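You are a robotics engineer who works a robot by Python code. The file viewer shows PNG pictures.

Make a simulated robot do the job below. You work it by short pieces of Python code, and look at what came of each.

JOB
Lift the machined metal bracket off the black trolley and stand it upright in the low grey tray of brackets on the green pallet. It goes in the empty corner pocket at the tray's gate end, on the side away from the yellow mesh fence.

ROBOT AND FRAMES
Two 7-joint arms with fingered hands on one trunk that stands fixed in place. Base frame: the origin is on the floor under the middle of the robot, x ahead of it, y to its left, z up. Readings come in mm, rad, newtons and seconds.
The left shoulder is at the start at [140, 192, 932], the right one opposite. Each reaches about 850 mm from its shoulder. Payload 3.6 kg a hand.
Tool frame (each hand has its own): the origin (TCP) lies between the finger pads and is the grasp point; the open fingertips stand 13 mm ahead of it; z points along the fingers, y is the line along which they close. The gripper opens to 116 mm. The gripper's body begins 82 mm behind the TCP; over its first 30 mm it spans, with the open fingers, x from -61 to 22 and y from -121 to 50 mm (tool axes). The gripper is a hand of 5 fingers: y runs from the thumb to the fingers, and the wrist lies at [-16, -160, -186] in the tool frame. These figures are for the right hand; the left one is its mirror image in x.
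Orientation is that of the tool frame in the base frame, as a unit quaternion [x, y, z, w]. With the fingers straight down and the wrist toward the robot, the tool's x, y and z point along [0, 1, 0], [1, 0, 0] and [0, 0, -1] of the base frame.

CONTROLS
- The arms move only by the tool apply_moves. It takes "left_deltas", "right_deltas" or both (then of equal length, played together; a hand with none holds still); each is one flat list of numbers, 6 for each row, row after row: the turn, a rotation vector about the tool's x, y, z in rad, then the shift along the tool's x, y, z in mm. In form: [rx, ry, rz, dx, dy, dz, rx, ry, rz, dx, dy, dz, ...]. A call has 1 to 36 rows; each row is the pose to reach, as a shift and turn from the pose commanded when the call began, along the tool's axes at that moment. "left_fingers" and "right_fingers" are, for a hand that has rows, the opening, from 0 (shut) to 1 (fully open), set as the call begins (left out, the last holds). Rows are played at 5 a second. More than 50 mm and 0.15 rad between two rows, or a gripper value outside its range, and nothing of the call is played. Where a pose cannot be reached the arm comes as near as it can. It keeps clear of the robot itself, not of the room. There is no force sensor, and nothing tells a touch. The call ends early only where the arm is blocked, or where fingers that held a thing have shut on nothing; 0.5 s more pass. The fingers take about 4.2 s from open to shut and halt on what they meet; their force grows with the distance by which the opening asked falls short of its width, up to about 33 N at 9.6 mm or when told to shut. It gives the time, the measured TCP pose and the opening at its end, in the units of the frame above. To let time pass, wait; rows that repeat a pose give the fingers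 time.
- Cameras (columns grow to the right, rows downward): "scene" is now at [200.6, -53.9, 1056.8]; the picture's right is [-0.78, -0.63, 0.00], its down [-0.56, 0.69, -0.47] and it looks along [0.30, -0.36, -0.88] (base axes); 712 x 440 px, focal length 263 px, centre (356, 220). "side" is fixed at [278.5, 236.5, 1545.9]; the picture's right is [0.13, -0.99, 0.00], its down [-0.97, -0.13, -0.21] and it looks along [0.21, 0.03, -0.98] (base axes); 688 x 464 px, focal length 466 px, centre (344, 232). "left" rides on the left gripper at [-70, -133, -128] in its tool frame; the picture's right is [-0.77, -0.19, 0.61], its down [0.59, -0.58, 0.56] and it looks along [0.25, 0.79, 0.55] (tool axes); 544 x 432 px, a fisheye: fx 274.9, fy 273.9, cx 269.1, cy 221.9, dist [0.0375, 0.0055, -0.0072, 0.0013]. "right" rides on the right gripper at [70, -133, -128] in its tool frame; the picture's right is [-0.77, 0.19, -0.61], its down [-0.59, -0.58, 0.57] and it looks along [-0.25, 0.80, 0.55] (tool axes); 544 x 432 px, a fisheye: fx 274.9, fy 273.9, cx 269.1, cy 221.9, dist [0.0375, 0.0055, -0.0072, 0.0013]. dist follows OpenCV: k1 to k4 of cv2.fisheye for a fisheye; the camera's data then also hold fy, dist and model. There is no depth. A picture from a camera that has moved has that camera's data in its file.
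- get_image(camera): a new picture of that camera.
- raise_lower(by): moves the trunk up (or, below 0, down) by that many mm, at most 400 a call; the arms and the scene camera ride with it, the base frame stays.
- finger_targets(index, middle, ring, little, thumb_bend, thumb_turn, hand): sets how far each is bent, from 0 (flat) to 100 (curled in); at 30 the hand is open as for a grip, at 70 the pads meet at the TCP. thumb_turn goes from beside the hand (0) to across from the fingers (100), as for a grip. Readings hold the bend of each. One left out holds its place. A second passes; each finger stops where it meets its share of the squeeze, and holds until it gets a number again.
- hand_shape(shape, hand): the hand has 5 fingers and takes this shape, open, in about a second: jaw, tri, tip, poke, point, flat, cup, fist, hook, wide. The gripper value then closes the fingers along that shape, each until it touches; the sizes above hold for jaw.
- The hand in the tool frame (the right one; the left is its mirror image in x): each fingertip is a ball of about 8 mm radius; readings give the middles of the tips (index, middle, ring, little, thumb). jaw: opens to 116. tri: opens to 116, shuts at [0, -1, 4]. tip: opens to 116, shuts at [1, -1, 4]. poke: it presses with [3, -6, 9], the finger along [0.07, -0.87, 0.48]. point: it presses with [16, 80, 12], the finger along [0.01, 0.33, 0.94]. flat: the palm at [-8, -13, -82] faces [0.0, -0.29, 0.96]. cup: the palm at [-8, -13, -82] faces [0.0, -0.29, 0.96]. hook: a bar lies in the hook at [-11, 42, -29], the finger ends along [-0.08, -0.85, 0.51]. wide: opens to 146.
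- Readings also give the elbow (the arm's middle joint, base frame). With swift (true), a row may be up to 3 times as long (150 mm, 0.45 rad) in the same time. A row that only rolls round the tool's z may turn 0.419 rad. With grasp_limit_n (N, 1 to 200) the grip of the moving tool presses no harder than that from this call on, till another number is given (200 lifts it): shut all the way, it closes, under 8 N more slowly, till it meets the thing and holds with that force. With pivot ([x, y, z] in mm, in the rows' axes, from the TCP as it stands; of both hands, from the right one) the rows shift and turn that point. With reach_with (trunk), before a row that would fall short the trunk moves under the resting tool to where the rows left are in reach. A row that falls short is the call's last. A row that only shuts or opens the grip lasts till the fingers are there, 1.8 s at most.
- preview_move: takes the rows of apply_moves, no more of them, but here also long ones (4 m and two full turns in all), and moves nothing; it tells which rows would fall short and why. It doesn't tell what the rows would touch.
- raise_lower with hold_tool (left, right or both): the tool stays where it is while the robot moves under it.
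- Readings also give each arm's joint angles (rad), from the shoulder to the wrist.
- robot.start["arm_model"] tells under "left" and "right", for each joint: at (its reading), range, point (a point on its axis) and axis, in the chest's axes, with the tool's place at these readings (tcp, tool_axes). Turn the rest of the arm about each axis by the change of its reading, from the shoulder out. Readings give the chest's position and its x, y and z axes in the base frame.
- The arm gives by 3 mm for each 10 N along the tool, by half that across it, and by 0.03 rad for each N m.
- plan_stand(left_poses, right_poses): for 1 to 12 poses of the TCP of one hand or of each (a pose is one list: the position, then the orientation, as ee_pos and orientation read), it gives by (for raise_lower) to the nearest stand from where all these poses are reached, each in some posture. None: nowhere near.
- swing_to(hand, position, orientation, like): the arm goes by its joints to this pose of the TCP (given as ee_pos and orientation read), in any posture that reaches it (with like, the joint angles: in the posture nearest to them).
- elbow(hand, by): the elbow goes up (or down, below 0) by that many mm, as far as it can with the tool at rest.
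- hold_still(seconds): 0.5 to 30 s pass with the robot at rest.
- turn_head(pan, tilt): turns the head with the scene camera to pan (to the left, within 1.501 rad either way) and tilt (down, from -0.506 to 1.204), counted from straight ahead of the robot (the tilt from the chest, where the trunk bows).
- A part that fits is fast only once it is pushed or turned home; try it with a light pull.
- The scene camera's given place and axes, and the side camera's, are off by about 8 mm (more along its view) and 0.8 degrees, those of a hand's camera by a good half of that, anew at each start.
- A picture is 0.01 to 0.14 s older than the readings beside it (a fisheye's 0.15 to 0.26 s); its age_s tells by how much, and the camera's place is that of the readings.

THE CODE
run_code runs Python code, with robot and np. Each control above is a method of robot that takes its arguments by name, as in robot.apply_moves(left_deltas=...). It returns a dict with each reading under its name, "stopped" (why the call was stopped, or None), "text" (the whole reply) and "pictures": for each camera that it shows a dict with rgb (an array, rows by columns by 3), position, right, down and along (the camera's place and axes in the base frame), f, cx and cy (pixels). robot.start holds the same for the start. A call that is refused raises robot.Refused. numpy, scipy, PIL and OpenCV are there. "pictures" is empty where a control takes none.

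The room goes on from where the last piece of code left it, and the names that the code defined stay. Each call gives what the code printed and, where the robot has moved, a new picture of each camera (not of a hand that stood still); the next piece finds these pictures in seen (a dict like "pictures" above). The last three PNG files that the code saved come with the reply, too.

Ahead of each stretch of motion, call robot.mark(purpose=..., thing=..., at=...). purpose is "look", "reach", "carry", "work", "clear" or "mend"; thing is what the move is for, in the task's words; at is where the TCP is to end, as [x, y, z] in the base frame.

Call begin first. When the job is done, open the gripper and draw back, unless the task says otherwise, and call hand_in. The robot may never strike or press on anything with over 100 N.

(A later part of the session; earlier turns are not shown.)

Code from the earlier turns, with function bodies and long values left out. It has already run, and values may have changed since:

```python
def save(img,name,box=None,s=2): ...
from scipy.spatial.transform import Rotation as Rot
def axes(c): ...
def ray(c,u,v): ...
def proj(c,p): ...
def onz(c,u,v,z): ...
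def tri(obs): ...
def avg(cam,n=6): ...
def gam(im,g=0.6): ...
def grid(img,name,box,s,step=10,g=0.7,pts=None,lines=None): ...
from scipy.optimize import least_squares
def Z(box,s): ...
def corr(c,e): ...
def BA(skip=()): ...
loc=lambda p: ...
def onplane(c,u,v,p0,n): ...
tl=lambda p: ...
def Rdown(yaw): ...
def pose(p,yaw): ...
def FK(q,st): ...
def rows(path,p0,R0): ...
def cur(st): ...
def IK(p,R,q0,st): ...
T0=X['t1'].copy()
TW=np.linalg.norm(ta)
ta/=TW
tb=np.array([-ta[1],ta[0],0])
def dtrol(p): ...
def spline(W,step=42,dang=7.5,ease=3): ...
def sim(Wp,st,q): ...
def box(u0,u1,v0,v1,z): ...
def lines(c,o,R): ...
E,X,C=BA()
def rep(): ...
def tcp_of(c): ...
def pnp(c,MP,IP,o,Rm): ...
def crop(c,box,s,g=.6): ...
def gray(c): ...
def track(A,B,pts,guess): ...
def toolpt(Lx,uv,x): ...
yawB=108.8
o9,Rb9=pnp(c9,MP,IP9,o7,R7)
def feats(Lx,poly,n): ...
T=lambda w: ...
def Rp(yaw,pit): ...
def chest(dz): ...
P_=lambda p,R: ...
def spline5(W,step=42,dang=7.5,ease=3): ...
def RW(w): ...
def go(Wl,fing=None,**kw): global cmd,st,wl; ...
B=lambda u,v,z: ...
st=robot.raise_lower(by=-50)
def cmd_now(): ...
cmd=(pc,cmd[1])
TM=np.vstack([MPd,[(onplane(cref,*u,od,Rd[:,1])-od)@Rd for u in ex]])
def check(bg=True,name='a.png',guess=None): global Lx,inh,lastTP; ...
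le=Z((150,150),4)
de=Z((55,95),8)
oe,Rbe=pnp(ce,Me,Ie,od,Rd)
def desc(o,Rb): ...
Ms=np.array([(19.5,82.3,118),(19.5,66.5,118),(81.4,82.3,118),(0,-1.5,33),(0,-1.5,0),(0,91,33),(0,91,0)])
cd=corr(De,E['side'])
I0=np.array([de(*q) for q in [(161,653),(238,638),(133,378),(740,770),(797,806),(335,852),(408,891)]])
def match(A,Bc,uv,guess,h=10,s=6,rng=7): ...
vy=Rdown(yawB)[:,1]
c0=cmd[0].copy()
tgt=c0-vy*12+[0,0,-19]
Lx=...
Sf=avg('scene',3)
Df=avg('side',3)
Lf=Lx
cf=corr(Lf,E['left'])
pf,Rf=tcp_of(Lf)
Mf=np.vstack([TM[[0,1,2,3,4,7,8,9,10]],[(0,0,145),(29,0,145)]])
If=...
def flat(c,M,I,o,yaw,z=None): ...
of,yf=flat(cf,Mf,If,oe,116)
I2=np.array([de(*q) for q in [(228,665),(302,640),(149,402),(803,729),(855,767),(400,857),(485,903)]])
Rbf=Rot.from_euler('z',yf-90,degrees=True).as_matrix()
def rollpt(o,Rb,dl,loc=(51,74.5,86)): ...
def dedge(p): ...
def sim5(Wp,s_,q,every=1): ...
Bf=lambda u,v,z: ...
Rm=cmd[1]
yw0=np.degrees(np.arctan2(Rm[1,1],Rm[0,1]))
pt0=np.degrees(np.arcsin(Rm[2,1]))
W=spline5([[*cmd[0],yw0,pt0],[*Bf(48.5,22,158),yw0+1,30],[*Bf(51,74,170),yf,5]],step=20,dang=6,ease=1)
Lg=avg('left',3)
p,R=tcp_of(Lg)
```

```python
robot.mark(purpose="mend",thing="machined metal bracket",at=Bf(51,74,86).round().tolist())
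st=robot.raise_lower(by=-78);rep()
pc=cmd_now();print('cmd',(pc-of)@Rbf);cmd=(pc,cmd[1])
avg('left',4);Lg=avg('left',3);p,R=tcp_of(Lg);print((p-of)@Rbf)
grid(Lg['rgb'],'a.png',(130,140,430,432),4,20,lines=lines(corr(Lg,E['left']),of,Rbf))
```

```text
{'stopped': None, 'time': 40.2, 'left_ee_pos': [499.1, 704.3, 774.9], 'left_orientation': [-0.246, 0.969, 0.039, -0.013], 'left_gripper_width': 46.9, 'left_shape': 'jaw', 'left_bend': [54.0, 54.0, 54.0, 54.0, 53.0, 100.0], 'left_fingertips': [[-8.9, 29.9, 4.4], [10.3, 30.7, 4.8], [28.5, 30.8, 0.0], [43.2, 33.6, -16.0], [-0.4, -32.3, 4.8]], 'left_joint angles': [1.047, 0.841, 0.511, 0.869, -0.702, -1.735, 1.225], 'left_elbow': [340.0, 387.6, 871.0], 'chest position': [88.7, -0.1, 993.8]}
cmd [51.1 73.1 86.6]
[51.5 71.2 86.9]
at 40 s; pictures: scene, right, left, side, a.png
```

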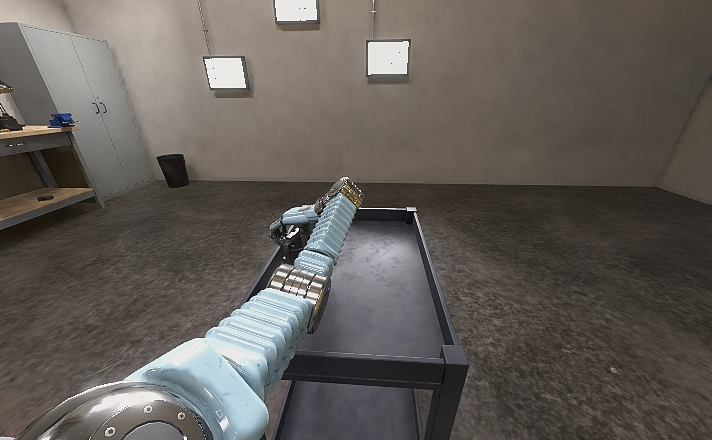

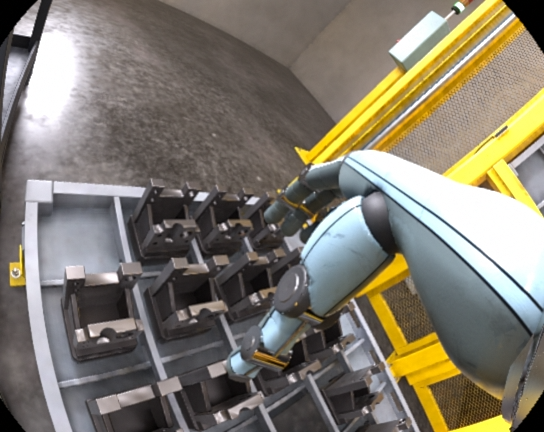

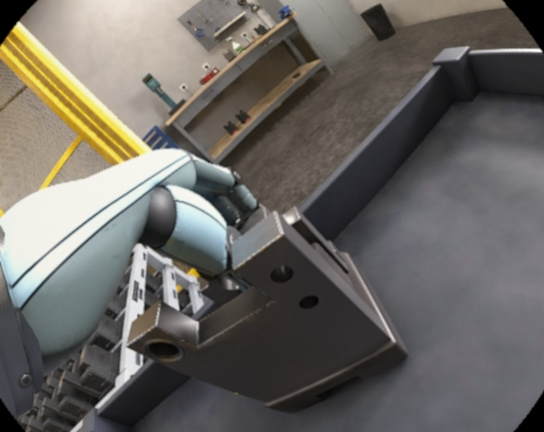

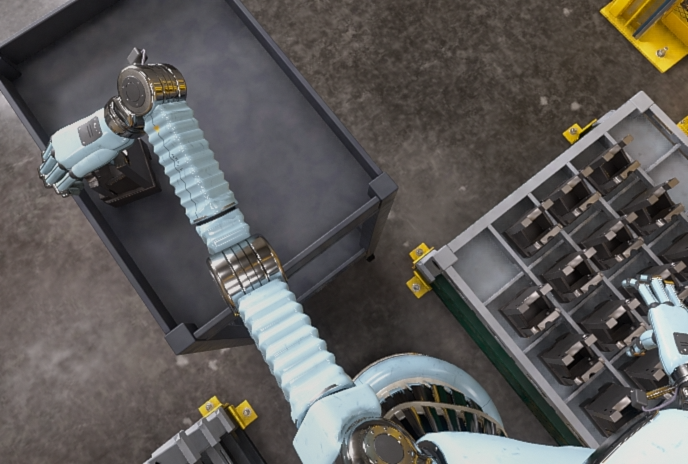

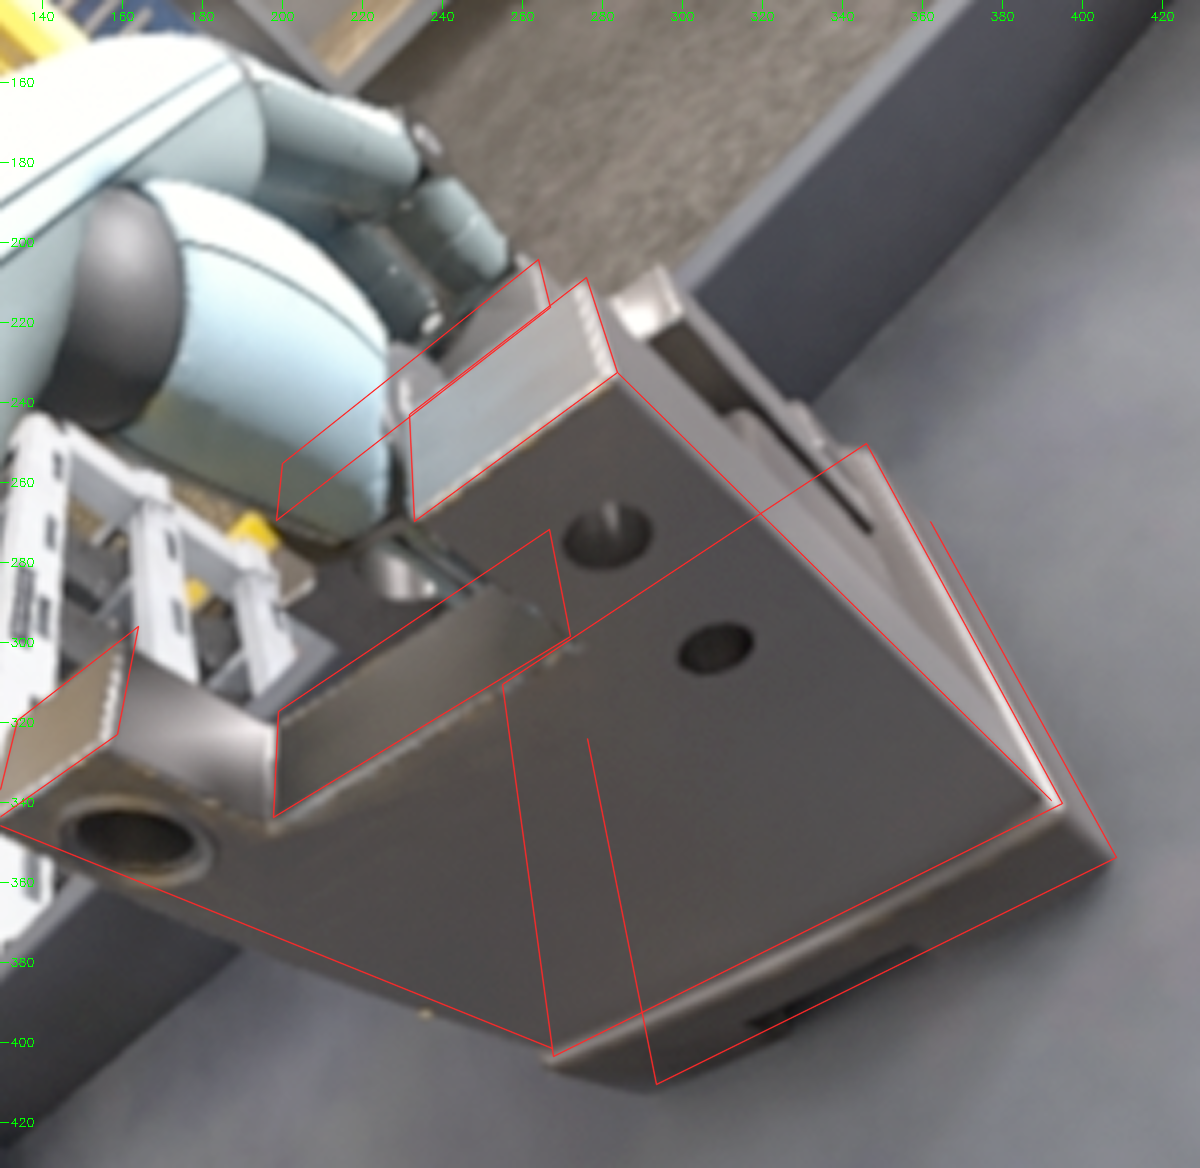

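```python
G4=Bf(51,74.5,86.5)
robot.mark(purpose="mend",thing="machined metal bracket",at=G4.round().tolist())
go(np.array([[*G4,yf,5.5]]*15),fing=0.0)
avg('left',3);Lh=avg('left',3);p,R=tcp_of(Lh);print((p-of)@Rbf,np.degrees(Rot.from_matrix(cmd[1].T@R).as_rotvec()))
print((np.array(st['left_fingertips'])@R.T+p-of)@Rbf)
grid(Lh['rgb'],'a.png',(115,160,425,432),4,20)
Dh=avg('side',3);grid(Dh['rgb'],'c.png',(30,95,180,215),7,10)
```

```text
{'stopped': None, 'time': 43.3, 'left_ee_pos': [497.3, 707.4, 773.1], 'left_orientation': [-0.243, 0.969, 0.042, -0.019], 'left_gripper_width': 11.5, 'left_shape': 'jaw', 'left_bend': [67.0, 66.0, 66.0, 67.0, 65.0, 100.0], 'left_fingertips': [[-8.1, 13.4, 4.0], [9.0, 13.0, 3.8], [27.6, 14.2, -1.1], [44.5, 15.5, -17.3], [0.2, -13.6, 2.8]], 'left_joint angles': [1.04, 0.841, 0.508, 0.867, -0.703, -1.73, 1.222], 'left_elbow': [338.1, 385.7, 872.7], "left joints allow a turn about the tool's z of": [2.269, -0.175], 'chest position': [88.5, -0.3, 993.1]}
[50.6 76.  83.8] [0.1 0.7 0.4]
[[ 58.7  89.7  81. ]
 [ 41.6  89.4  81.3]
 [ 23.1  90.3  86.6]
 [  6.4  90.1 103. ]
 [ 50.2  62.8  79.7]]
at 43 s; pictures: scene, left, side, a.png, c.png
```

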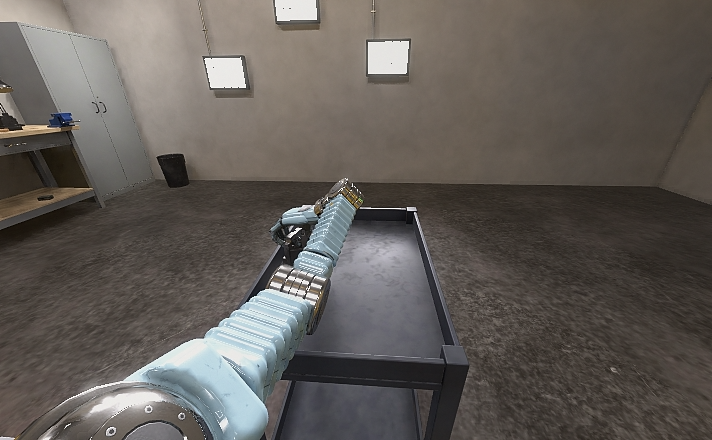

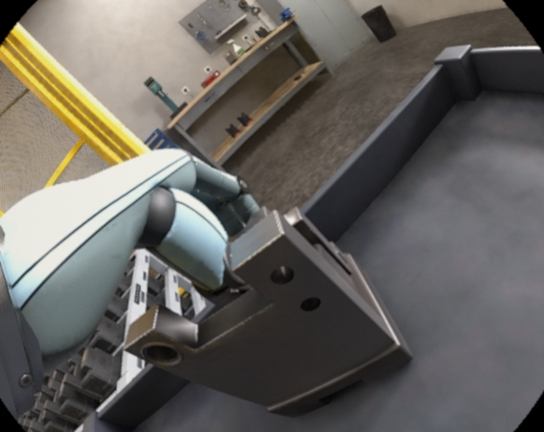

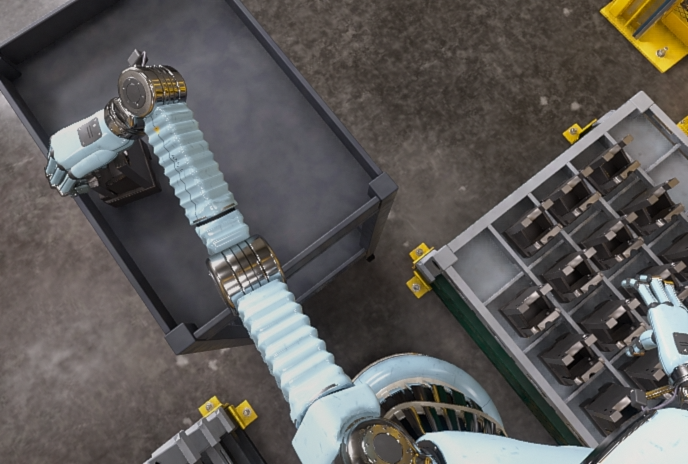

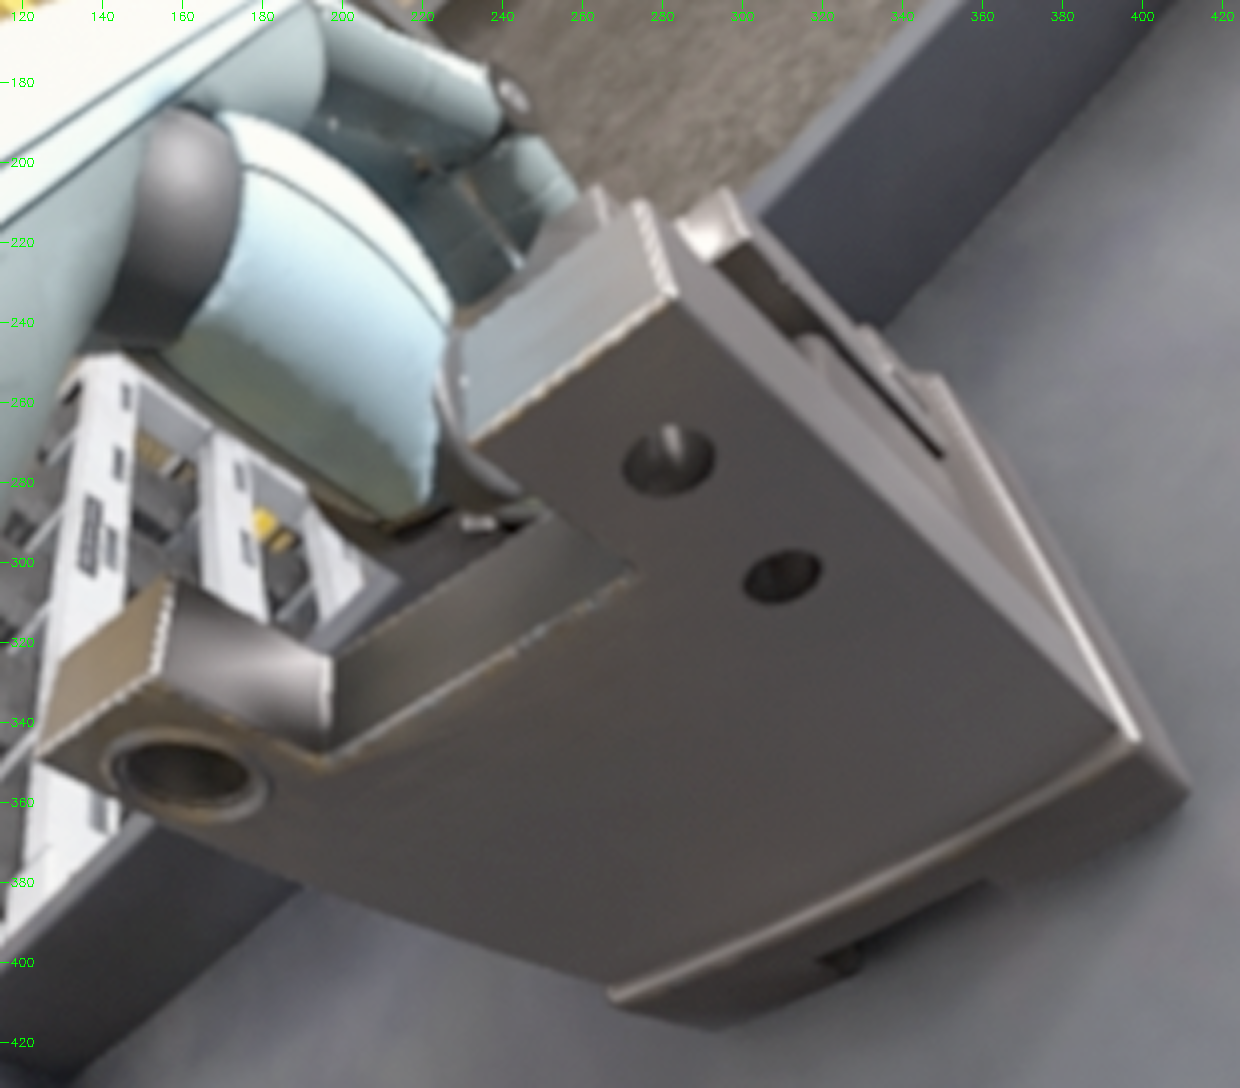

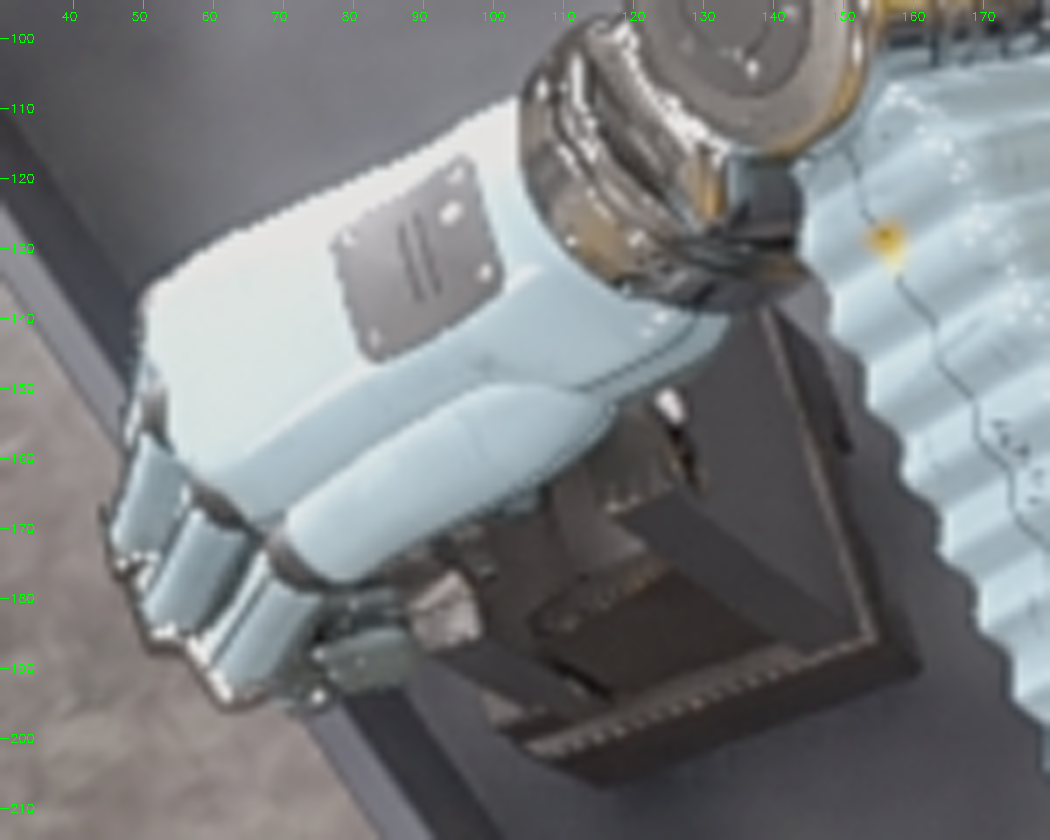

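```python
lh=Z((115,160),4)
cref=corr(Lh,E['left']);pr,Rr_=tcp_of(Lh)
Mh=np.array([(100.5,0,146),(100.5,17,146),(76.3,0,146),(29,0,146),(0,0,146),(101.8,-1.5,32.5),(0,-1.5,32.5),(101.8,-1.5,0),(81.4,82.3,118.5),(101.8,91,32.5),(29,0,122)])
Ih=np.array([lh(*q) for q in [(677,295),(643,199),(466,449),(157,678),(34,756),(1138,742),(608,995),(1191,793),(598,184),(941,373),(328,767)]])
oh,Rh=pnp(cref,Mh,Ih,of,Rbf);desc(oh,Rh)
TM=np.vstack([Mh[[0,2,3,5,6,7,10]],[(onplane(cref,*lh(*u),oh,Rh[:,1])-oh)@Rh for u in [(668,461),(782,577),(186,773)]],[(onplane(cref,*lh(*u),oh+Rh[:,1]*66.5,Rh[:,1])-oh)@Rh for u in [(712,262),(943,456)]]])
TP=proj(cref,TM@Rh.T+oh);inh=((oh-pr)@Rr_,Rr_.T@Rh);inh0=inh;Lref=Lh
def check(name='a.png',n=3):
    global inh,Lx,ob,Rbb
    avg('left',2);Lx=avg('left',n);c=corr(Lx,E['left']);p,R=tcp_of(Lx);best=None
    for da in (0,-4,-8,-13,4,8,13):
      for dz in (0,-5,-11):
        Rg=Rot.from_rotvec((R@inh[1])[:,0]*np.radians(da)).as_matrix();og=p+Rg@R@inh[0];Rg=Rg@R@inh[1];og=og+Rg[:,2]*dz
        N=track(Lref,Lx,TP,proj(c,TM@Rg.T+og))
        s=least_squares(lambda x:(proj(c,TM@(Rot.from_rotvec(x[3:]/100).as_matrix()@Rg).T+og+x[:3])-N).ravel(),np.zeros(6),loss='cauchy')
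        if best is None or s.cost<best[0]:best=(s.cost,og+s.x[:3],Rot.from_rotvec(s.x[3:]/100).as_matrix()@Rg,N)
    _,ob,Rbb,N=best;inh=((ob-p)@R,R.T@Rbb)
    print('cost %.1f'%best[0],'sag',p-cmd[0],'rot',np.degrees(Rot.from_matrix(cmd[1].T@R).as_rotvec()),'TCP in bracket',(p-ob)@Rbb,'turn in hand',np.degrees(Rot.from_matrix(inh0[1].T@inh[1]).as_rotvec()))
    print('tips',((np.array(st['left_fingertips'])@R.T+p-ob)@Rbb).round(1).tolist());desc(ob,Rbb)
    grid(Lx['rgb'],name,(105,150,445,432),3,20,lines=lines(c,ob,Rbb),pts=N)
check()
W=np.array([[*(rollpt(of,Rbf,d,(51,74.5,86.5))+[0,0,pre]),yf,5.5+d*.95] for d,pre in [(.5,3),(1.5,6),(3,8),(5,9),(7.5,9),(10,9),(13,9),(16,9),(19,9),(22,9),(25,9),(28,9),(30.5,9),(32.5,9),(34,9),(35,9)]])
print(robot.preview_move(left_deltas=rows([(w[:3],RW(w)) for w in W]+[(rollpt(of,Rbf,45)+[0,0,9],Rp(yf,49))],*cmd))['text'])
robot.mark(purpose="carry",thing="machined metal bracket",at=W[-1,:3].round().tolist())
go(W);check()
Si=avg('scene',3);grid(Si['rgb'],'b.png',(250,190,440,380),5,20,g=.5)
```

```text
rms 0.86
bracket yaw 118.7  v-slope 0.0  u-slope -0.2 corner z [687.1 687.1 686.7 686.7] [489.  615.8 687.1]
cost 0.0 sag [-1.1  1.2 -2.7] rot [0.1 0.7 0.4] TCP in bracket [50.7 76.  84.9] turn in hand [0. 0. 0.]
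tips [[58.8, 89.7, 82.1], [41.7, 89.4, 82.4], [23.2, 90.2, 87.6], [6.4, 90.1, 104.0], [50.4, 62.7, 80.9]]
bracket yaw 118.7  v-slope 0.0  u-slope -0.2 corner z [687.1 687.1 686.6 686.7] [489.  615.8 687.1]
every row is in reach
left fingertips at the last pose, as now bent (base frame): [[540.0, 647.0, 819.0], [525.0, 639.0, 819.0], [510.0, 627.0, 824.0], [502.0, 610.0, 835.0], [542.0, 627.0, 800.0]]
{'stopped': None, 'time': 47.0, 'left_ee_pos': [527.8, 651.7, 804.4], 'left_orientation': [-0.232, 0.917, 0.313, -0.089], 'left_gripper_width': 10.2, 'left_shape': 'jaw', 'left_bend': [67.0, 67.0, 67.0, 68.0, 65.0, 100.0], 'left_fingertips': [[-8.6, 12.2, 4.5], [9.2, 11.9, 5.7], [28.3, 12.8, -1.1], [43.5, 14.3, -17.0], [-0.1, -15.1, 3.4]], 'left_joint angles': [1.045, 0.702, 0.14, 0.799, -1.068, -1.819, 1.436], 'left_elbow': [350.6, 342.6, 840.7], "left joints allow a turn about the tool's z of": [2.793, 0.0], 'chest position': [88.7, 0.5, 992.7]}
cost 14.1 sag [ 1.4  2.  -8.4] rot [0.5 0.6 0.5] TCP in bracket [50.2 76.  86.8] turn in hand [0.2 0.6 0.7]
tips [[59.1, 88.4, 83.4], [41.3, 88.6, 82.2], [22.2, 89.2, 89.0], [6.9, 89.6, 104.9], [50.0, 61.3, 82.1]]
bracket yaw 119.5  v-slope 33.1  u-slope -0.3 corner z [738.8 688.3 687.7 738.2] [494.1 612.8 689.1]
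at 47 s; pictures: scene, left, side, a.png, b.png
```

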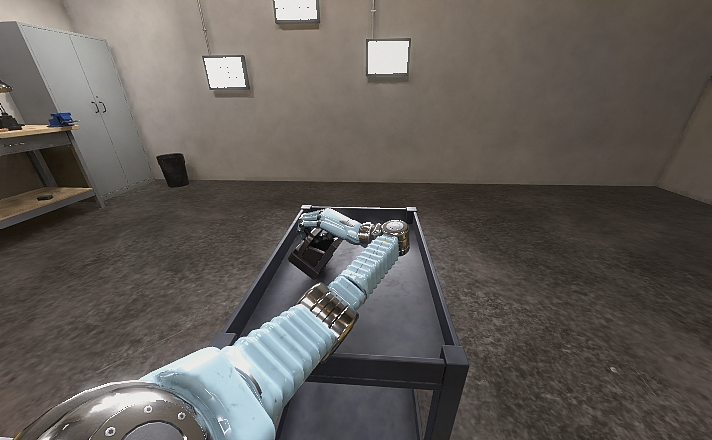

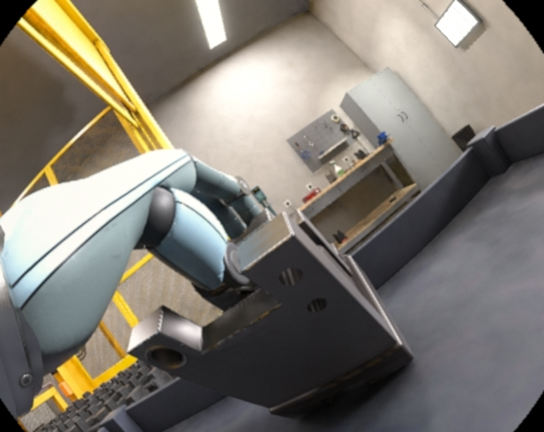

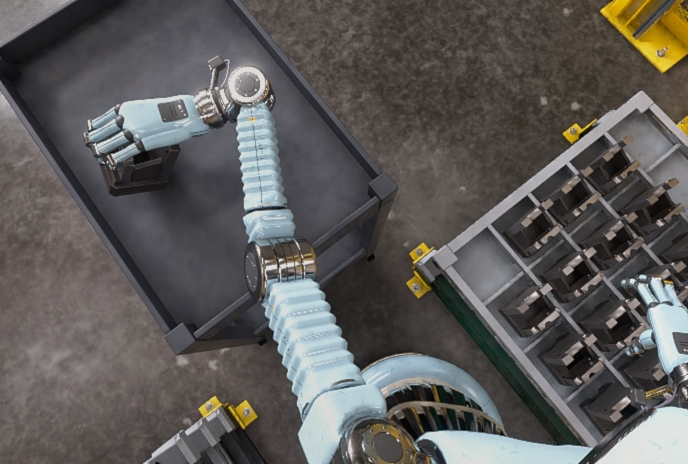

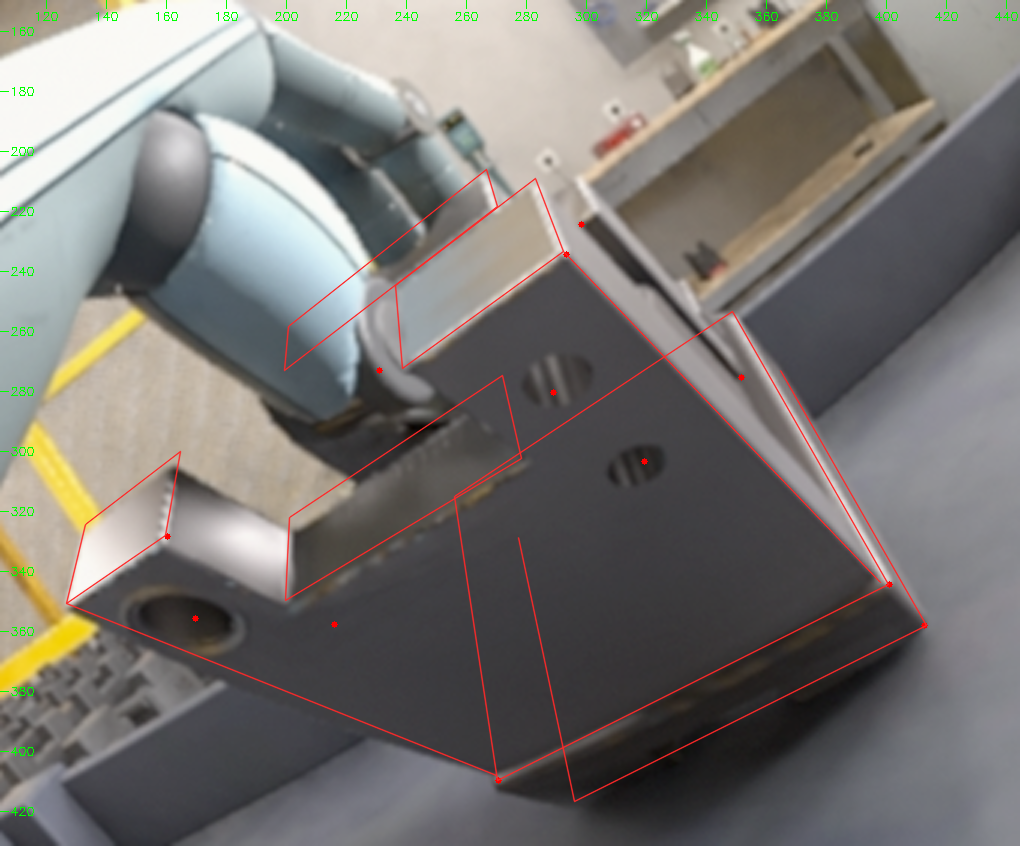

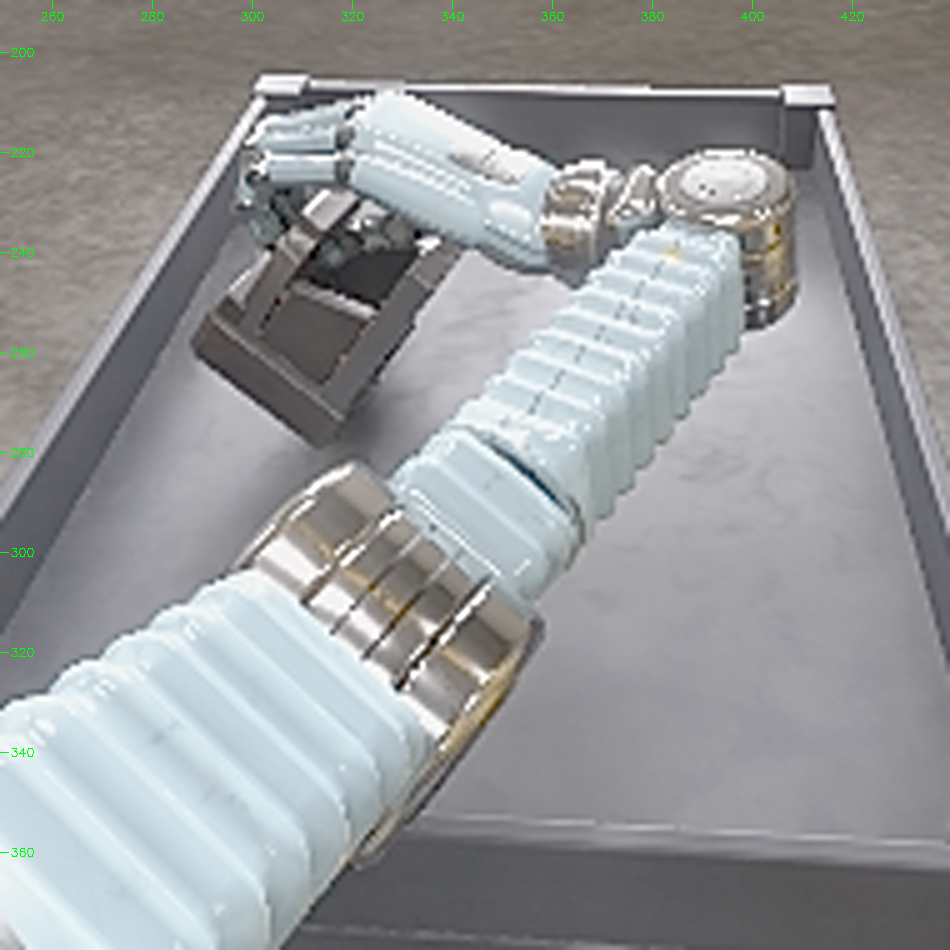

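```python
W=np.array([[*(rollpt(of,Rbf,d,(51,74.5,86.5))+[0,0,pre]),yf,pt] for d,pt,pre in [(36,40,11),(37.5,42,13.5),(39,44,16),(40.5,46,18.5),(41.5,47.3,21),(42,48,23.5),(42,48,26),(42,48,28.5),(42,48,31),(42,48,33),(42,48,35),(42,48,36.5),(42,48,38)]])
robot.mark(purpose="carry",thing="machined metal bracket",at=W[-1,:3].round().tolist())
go(W);check()
Si=avg('scene',3);grid(Si['rgb'],'b.png',(270,185,420,300),6,20,g=.5)
```

```text
{'stopped': None, 'time': 49.9, 'left_ee_pos': [537.3, 642.6, 830.2], 'left_orientation': [-0.223, 0.889, 0.385, -0.104], 'left_gripper_width': 7.1, 'left_shape': 'jaw', 'left_bend': [70.0, 70.0, 70.0, 71.0, 65.0, 100.0], 'left_fingertips': [[-8.1, 6.4, 4.2], [10.0, 8.8, 4.1], [28.1, 8.4, 0.3], [43.6, 10.2, -16.7], [0.1, -21.0, 3.7]], 'left_joint angles': [1.072, 0.698, 0.047, 0.747, -1.162, -1.84, 1.456], 'left_elbow': [362.0, 341.6, 844.8], "left joints allow a turn about the tool's z of": [2.967, 0.0], 'chest position': [90.6, 1.8, 992.2]}
cost 32.5 sag [  1.    3.8 -11.7] rot [0.9 0.3 0.5] TCP in bracket [ 48.3  79.5 104.6] turn in hand [-3.7 -0.4 -1.1]
tips [[56.3, 86.6, 101.4], [38.2, 88.7, 102.1], [20.1, 87.5, 106.1], [4.9, 86.4, 123.4], [48.4, 59.4, 97.7]]
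bracket yaw 117.1  v-slope 38.0  u-slope -0.5 corner z [754.5 697.5 696.7 753.7] [491.9 620.6 698.4]
at 50 s; pictures: scene, left, side, a.png, b.png
```

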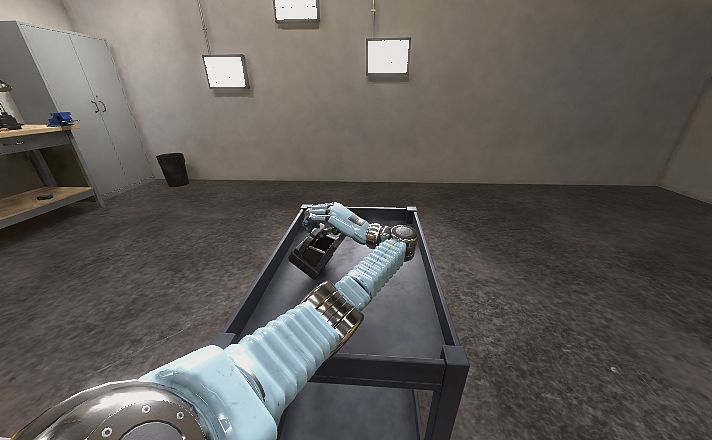

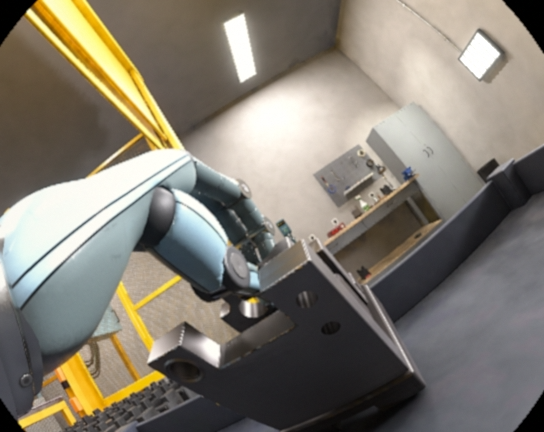

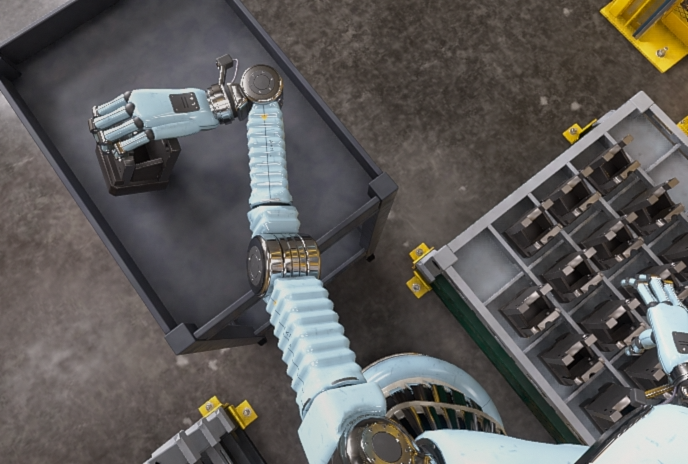

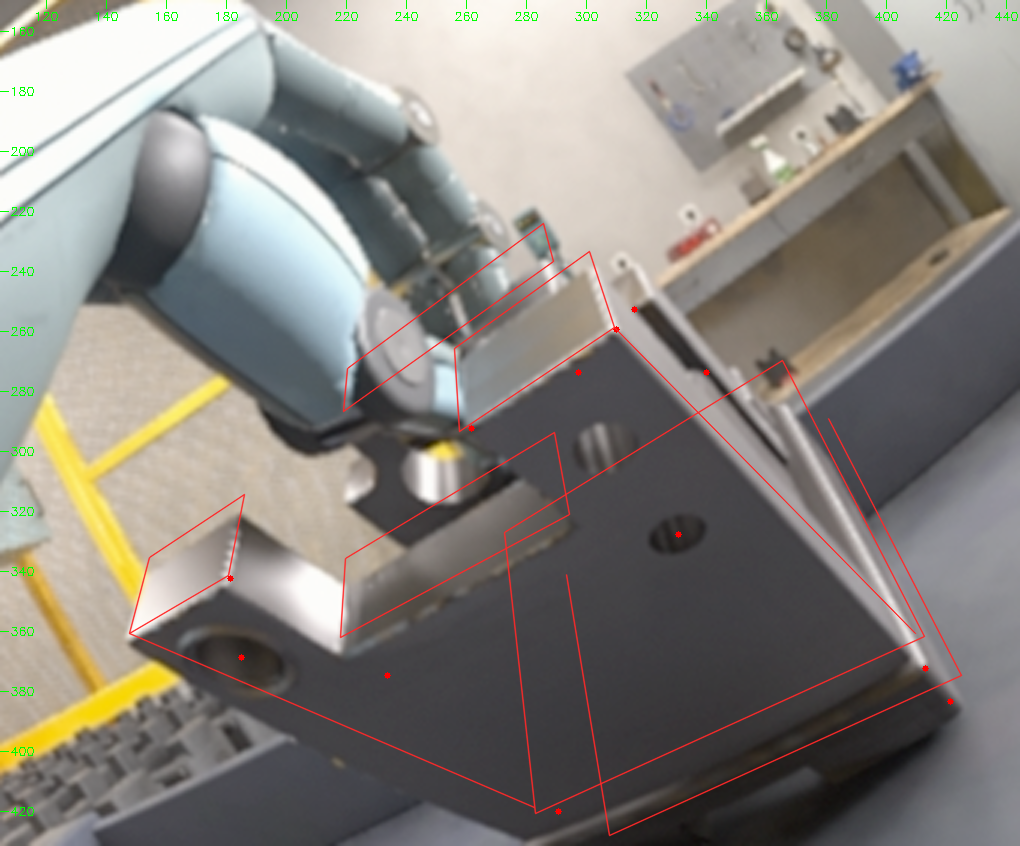

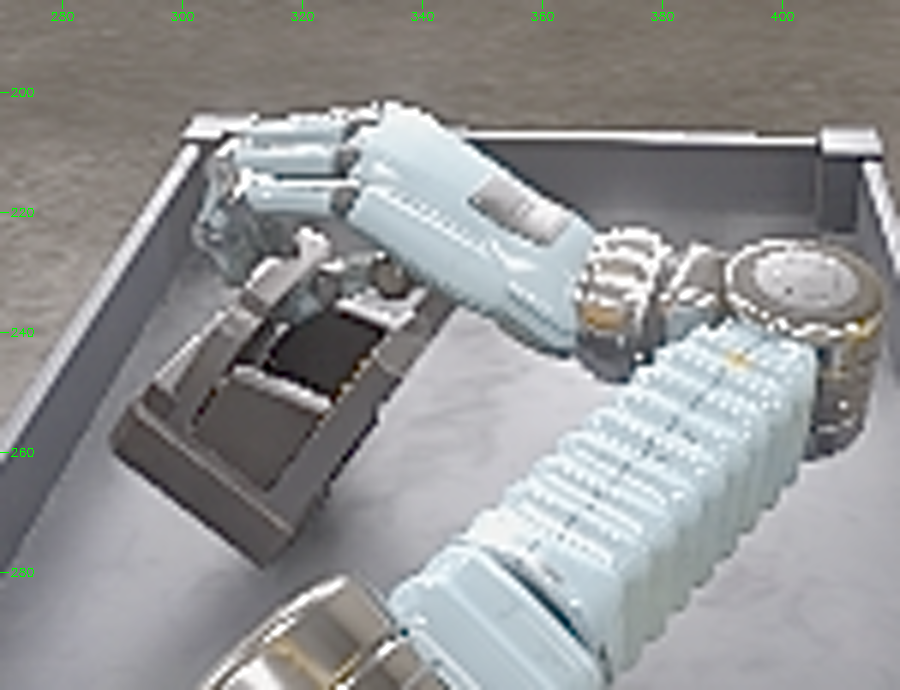

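```python
li=Z((105,150),3)
Mi=np.vstack([Mh[[0,1,2,3,4,5,7,9,10]],TM[[7,8]]]);Ii=np.array([li(*q) for q in [(615,332),(595,262),(463,437),(229,582),(126,641),(922,667),(963,708),(787,395),(343,655),(605,447),(677,534)]])
p,R=tcp_of(Lx);ob,Rbb=pnp(corr(Lx,E['left']),Mi,Ii,ob,Rbb);desc(ob,Rbb);print((p-ob)@Rbb);print((np.array(st['left_fingertips'])@R.T+p-ob)@Rbb)
inh=((ob-p)@R,R.T@Rbb)
print(st['chest axes'],Si['position'],1000*Si['along'])
```

```text
rms 0.51
bracket yaw 119.0  v-slope 34.6  u-slope -0.3 corner z [744.4 691.8 691.2 743.8] [493.1 611.9 692.6]
[ 51.8  81.8 110.1]
[[ 60.   88.9 107.4]
 [ 41.9  91.4 108. ]
 [ 23.8  90.5 111.6]
 [  8.2  88.7 128.5]
 [ 51.4  62.1 101.9]]
[[0.9558, -0.0007, -0.294], [-0.0001, 1.0, -0.0028], [0.294, 0.0027, 0.9558]] [ 197.2   79.  1168.2] [ 593.8  673.9 -439.6]
at 50 s; pictures: none, as the robot has not moved
```

```python
og=ob+Rbb@np.array([0,-1.5,0])+Rbf[:,1]*1.5;og[2]=688
tgt=rollpt(og,Rbf,37,(51,75,80));c0=cmd[0].copy();print(tgt,c0)
robot.mark(purpose="mend",thing="machined metal bracket",at=tgt.round().tolist())
go(np.array([[*(c0-[0,0,dz]),yf,pt] for dz,pt in ((8,47.5),(13,47))]))
if st['stopped'] is None:
    c0=cmd[0].copy()
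    go(np.array([[*(c0+(tgt-c0)*t),yf,47-4*t] for t in (.05,.12,.22,.35,.5,.65,.78,.9,.97,1)]),grasp_limit_n=3)
inh=(inh0[0]+[0,0,-4],inh0[1]);check()
Si=avg('scene',3);grid(Si['rgb'],'b.png',(270,185,420,300),6,20,g=.5)
```

```text
[532.2 646.6 797.9] [535.6 637.8 841.1]
{'stopped': None, 'time': 50.7, 'left_ee_pos': [536.6, 643.5, 827.6], 'left_orientation': [-0.224, 0.891, 0.383, -0.1], 'left_gripper_width': 8.3, 'left_shape': 'jaw', 'left_bend': [69.0, 69.0, 69.0, 71.0, 65.0, 100.0], 'left_fingertips': [[-8.3, 9.3, 4.2], [10.1, 10.0, 4.0], [27.6, 10.2, 0.5], [43.6, 10.2, -16.7], [1.3, -19.1, 3.7]], 'left_joint angles': [1.066, 0.696, 0.058, 0.749, -1.159, -1.831, 1.466], 'left_elbow': [359.5, 339.6, 843.5], "left joints allow a turn about the tool's z of": [2.967, 0.0], 'chest position': [89.0, 1.6, 992.7]}
{'stopped': None, 'time': 53.1, 'left_ee_pos': [531.6, 649.8, 817.1], 'left_orientation': [-0.231, 0.898, 0.364, -0.091], 'left_gripper_width': 17.9, 'left_shape': 'jaw', 'left_bend': [62.0, 63.0, 62.0, 68.0, 65.0, 100.0], 'left_fingertips': [[-9.3, 18.7, 4.8], [10.6, 18.0, 5.4], [28.2, 20.1, -0.4], [44.2, 12.0, -17.1], [-0.5, -14.0, 2.5]], 'left_joint angles': [1.077, 0.696, 0.087, 0.705, -1.134, -1.806, 1.504], 'left_elbow': [364.1, 341.3, 847.7], "left joints allow a turn about the tool's z of": [2.793, 0.0], 'chest position': [86.1, -0.7, 993.2]}
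cost 40.8 sag [-0.9  2.9 18. ] rot [-1.2 -0.3 -0.4] TCP in bracket [ 40.8  65.2 105. ] turn in hand [ -6.8  -0.3 -10.1]
tips [[46.6, 85.8, 104.2], [27.1, 81.8, 103.5], [9.7, 79.6, 109.7], [-4.1, 65.7, 124.4], [43.5, 52.3, 99.6]]
bracket yaw 107.5  v-slope 31.6  u-slope -4.5 corner z [743.7 695.1 687.1 735.6] [484.1 631.9 695.9]
at 55 s; pictures: scene, left, side, a.png, b.png
```

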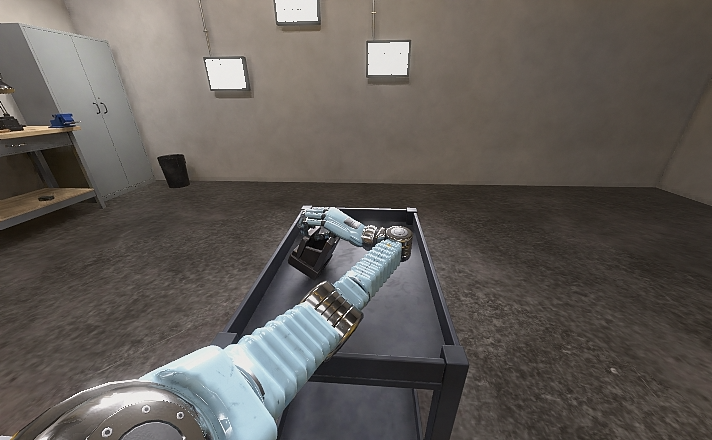

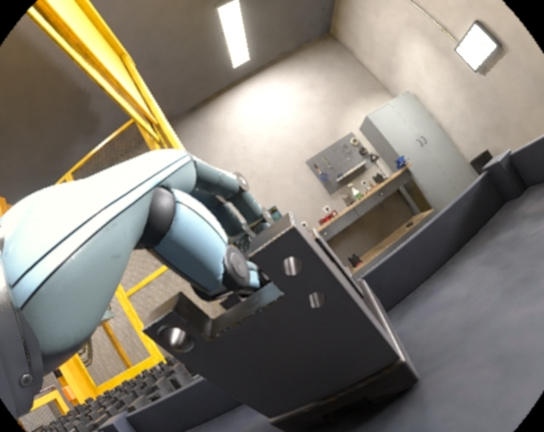

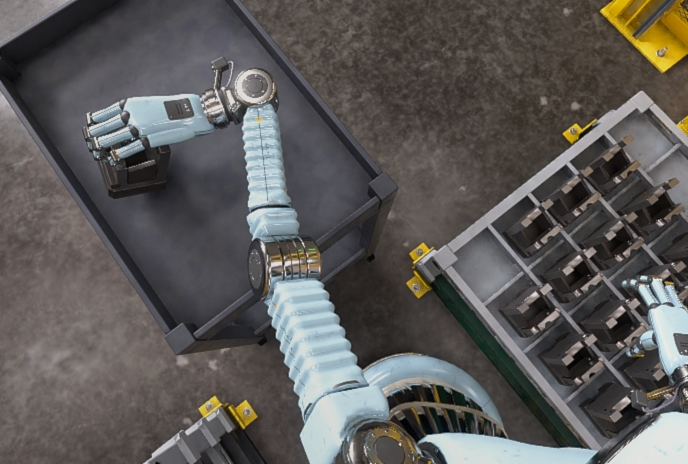

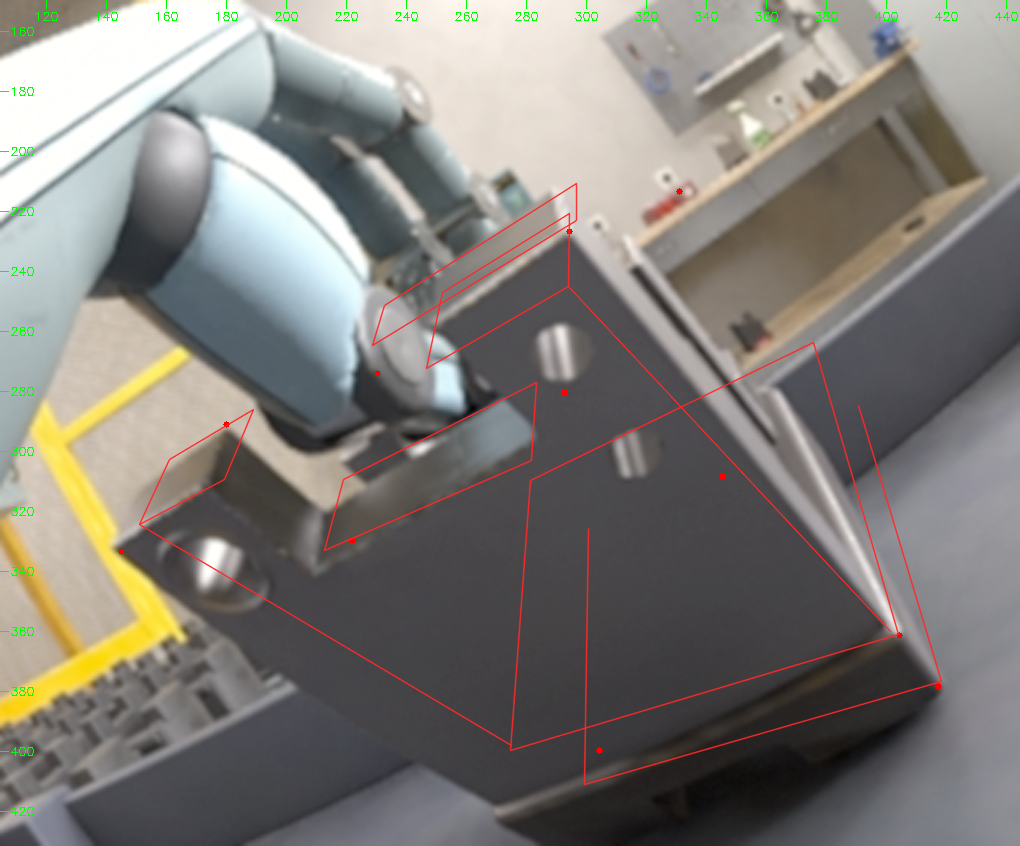

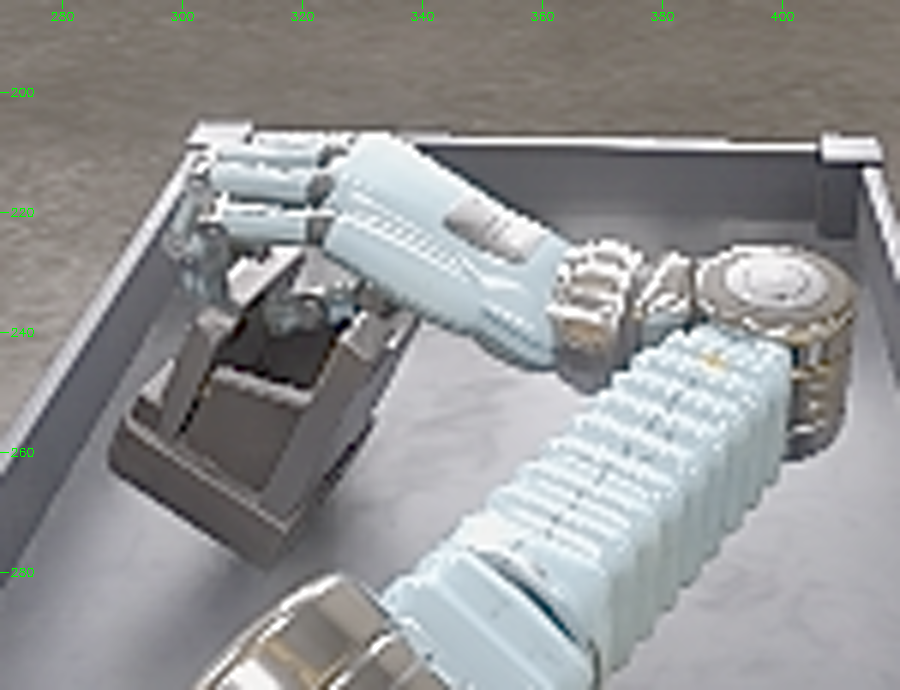

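```python
Mi=np.vstack([Mh[[0,2,4,5,6,7,9,10]],TM[[7,8]]]);Ii=np.array([li(*q) for q in [(571,231),(432,322),(110,546),(901,637),(493,813),(942,690),(776,390),(317,575),(564,352),(636,453)]])
p,R=tcp_of(Lx);ob,Rbb=pnp(corr(Lx,E['left']),Mi,Ii,og,Rbf@Rot.from_euler('x',30,degrees=True).as_matrix());desc(ob,Rbb);print((p-ob)@Rbb);print((np.array(st['left_fingertips'])@R.T+p-ob)@Rbb)
print('ears in tool',(np.array([(0,0,146),(29,17,146),(76,17,146),(100,0,146),(50,17,122)])@Rbb.T+ob-p)@R)
Ly=avg('left',3);print(tcp_of(Ly)[0],p);Sj=avg('scene',5);print(Sj['position'],Si['position'])
grid(Sj['rgb'],'b.png',(280,195,380,285),10,10,g=.5)
Dj=avg('side',4);grid(Dj['rgb'],'c.png',(70,85,220,210),7,10,g=.5)
grid(Ly['rgb'],'a.png',(105,150,445,432),3,20,g=.5)
```

```text
rms 1.14
bracket yaw 119.8  v-slope 26.9  u-slope -0.4 corner z [729.8 687.9 687.1 729. ] [492.9 611.2 688.6]
[ 51.5  70.2 107.6]
[[ 61.   89.4 108.8]
 [ 41.1  89.2 107.5]
 [ 23.4  89.7 113.3]
 [  6.9  77.2 126.4]
 [ 52.   57.6 101.1]]
ears in tool [[ 49.6 -55.9 -58.9]
 [ 20.8 -39.6 -53. ]
 [-26.1 -39.3 -51.8]
 [-50.4 -55.4 -56.2]
 [  0.4 -46.6 -29.6]]
[531.6 650.2 816. ] [531.3 649.5 815.9]
[ 193.1   75.3 1169.3] [ 193.1   75.3 1169.3]
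at 58 s; pictures: b.png, c.png, a.png
```

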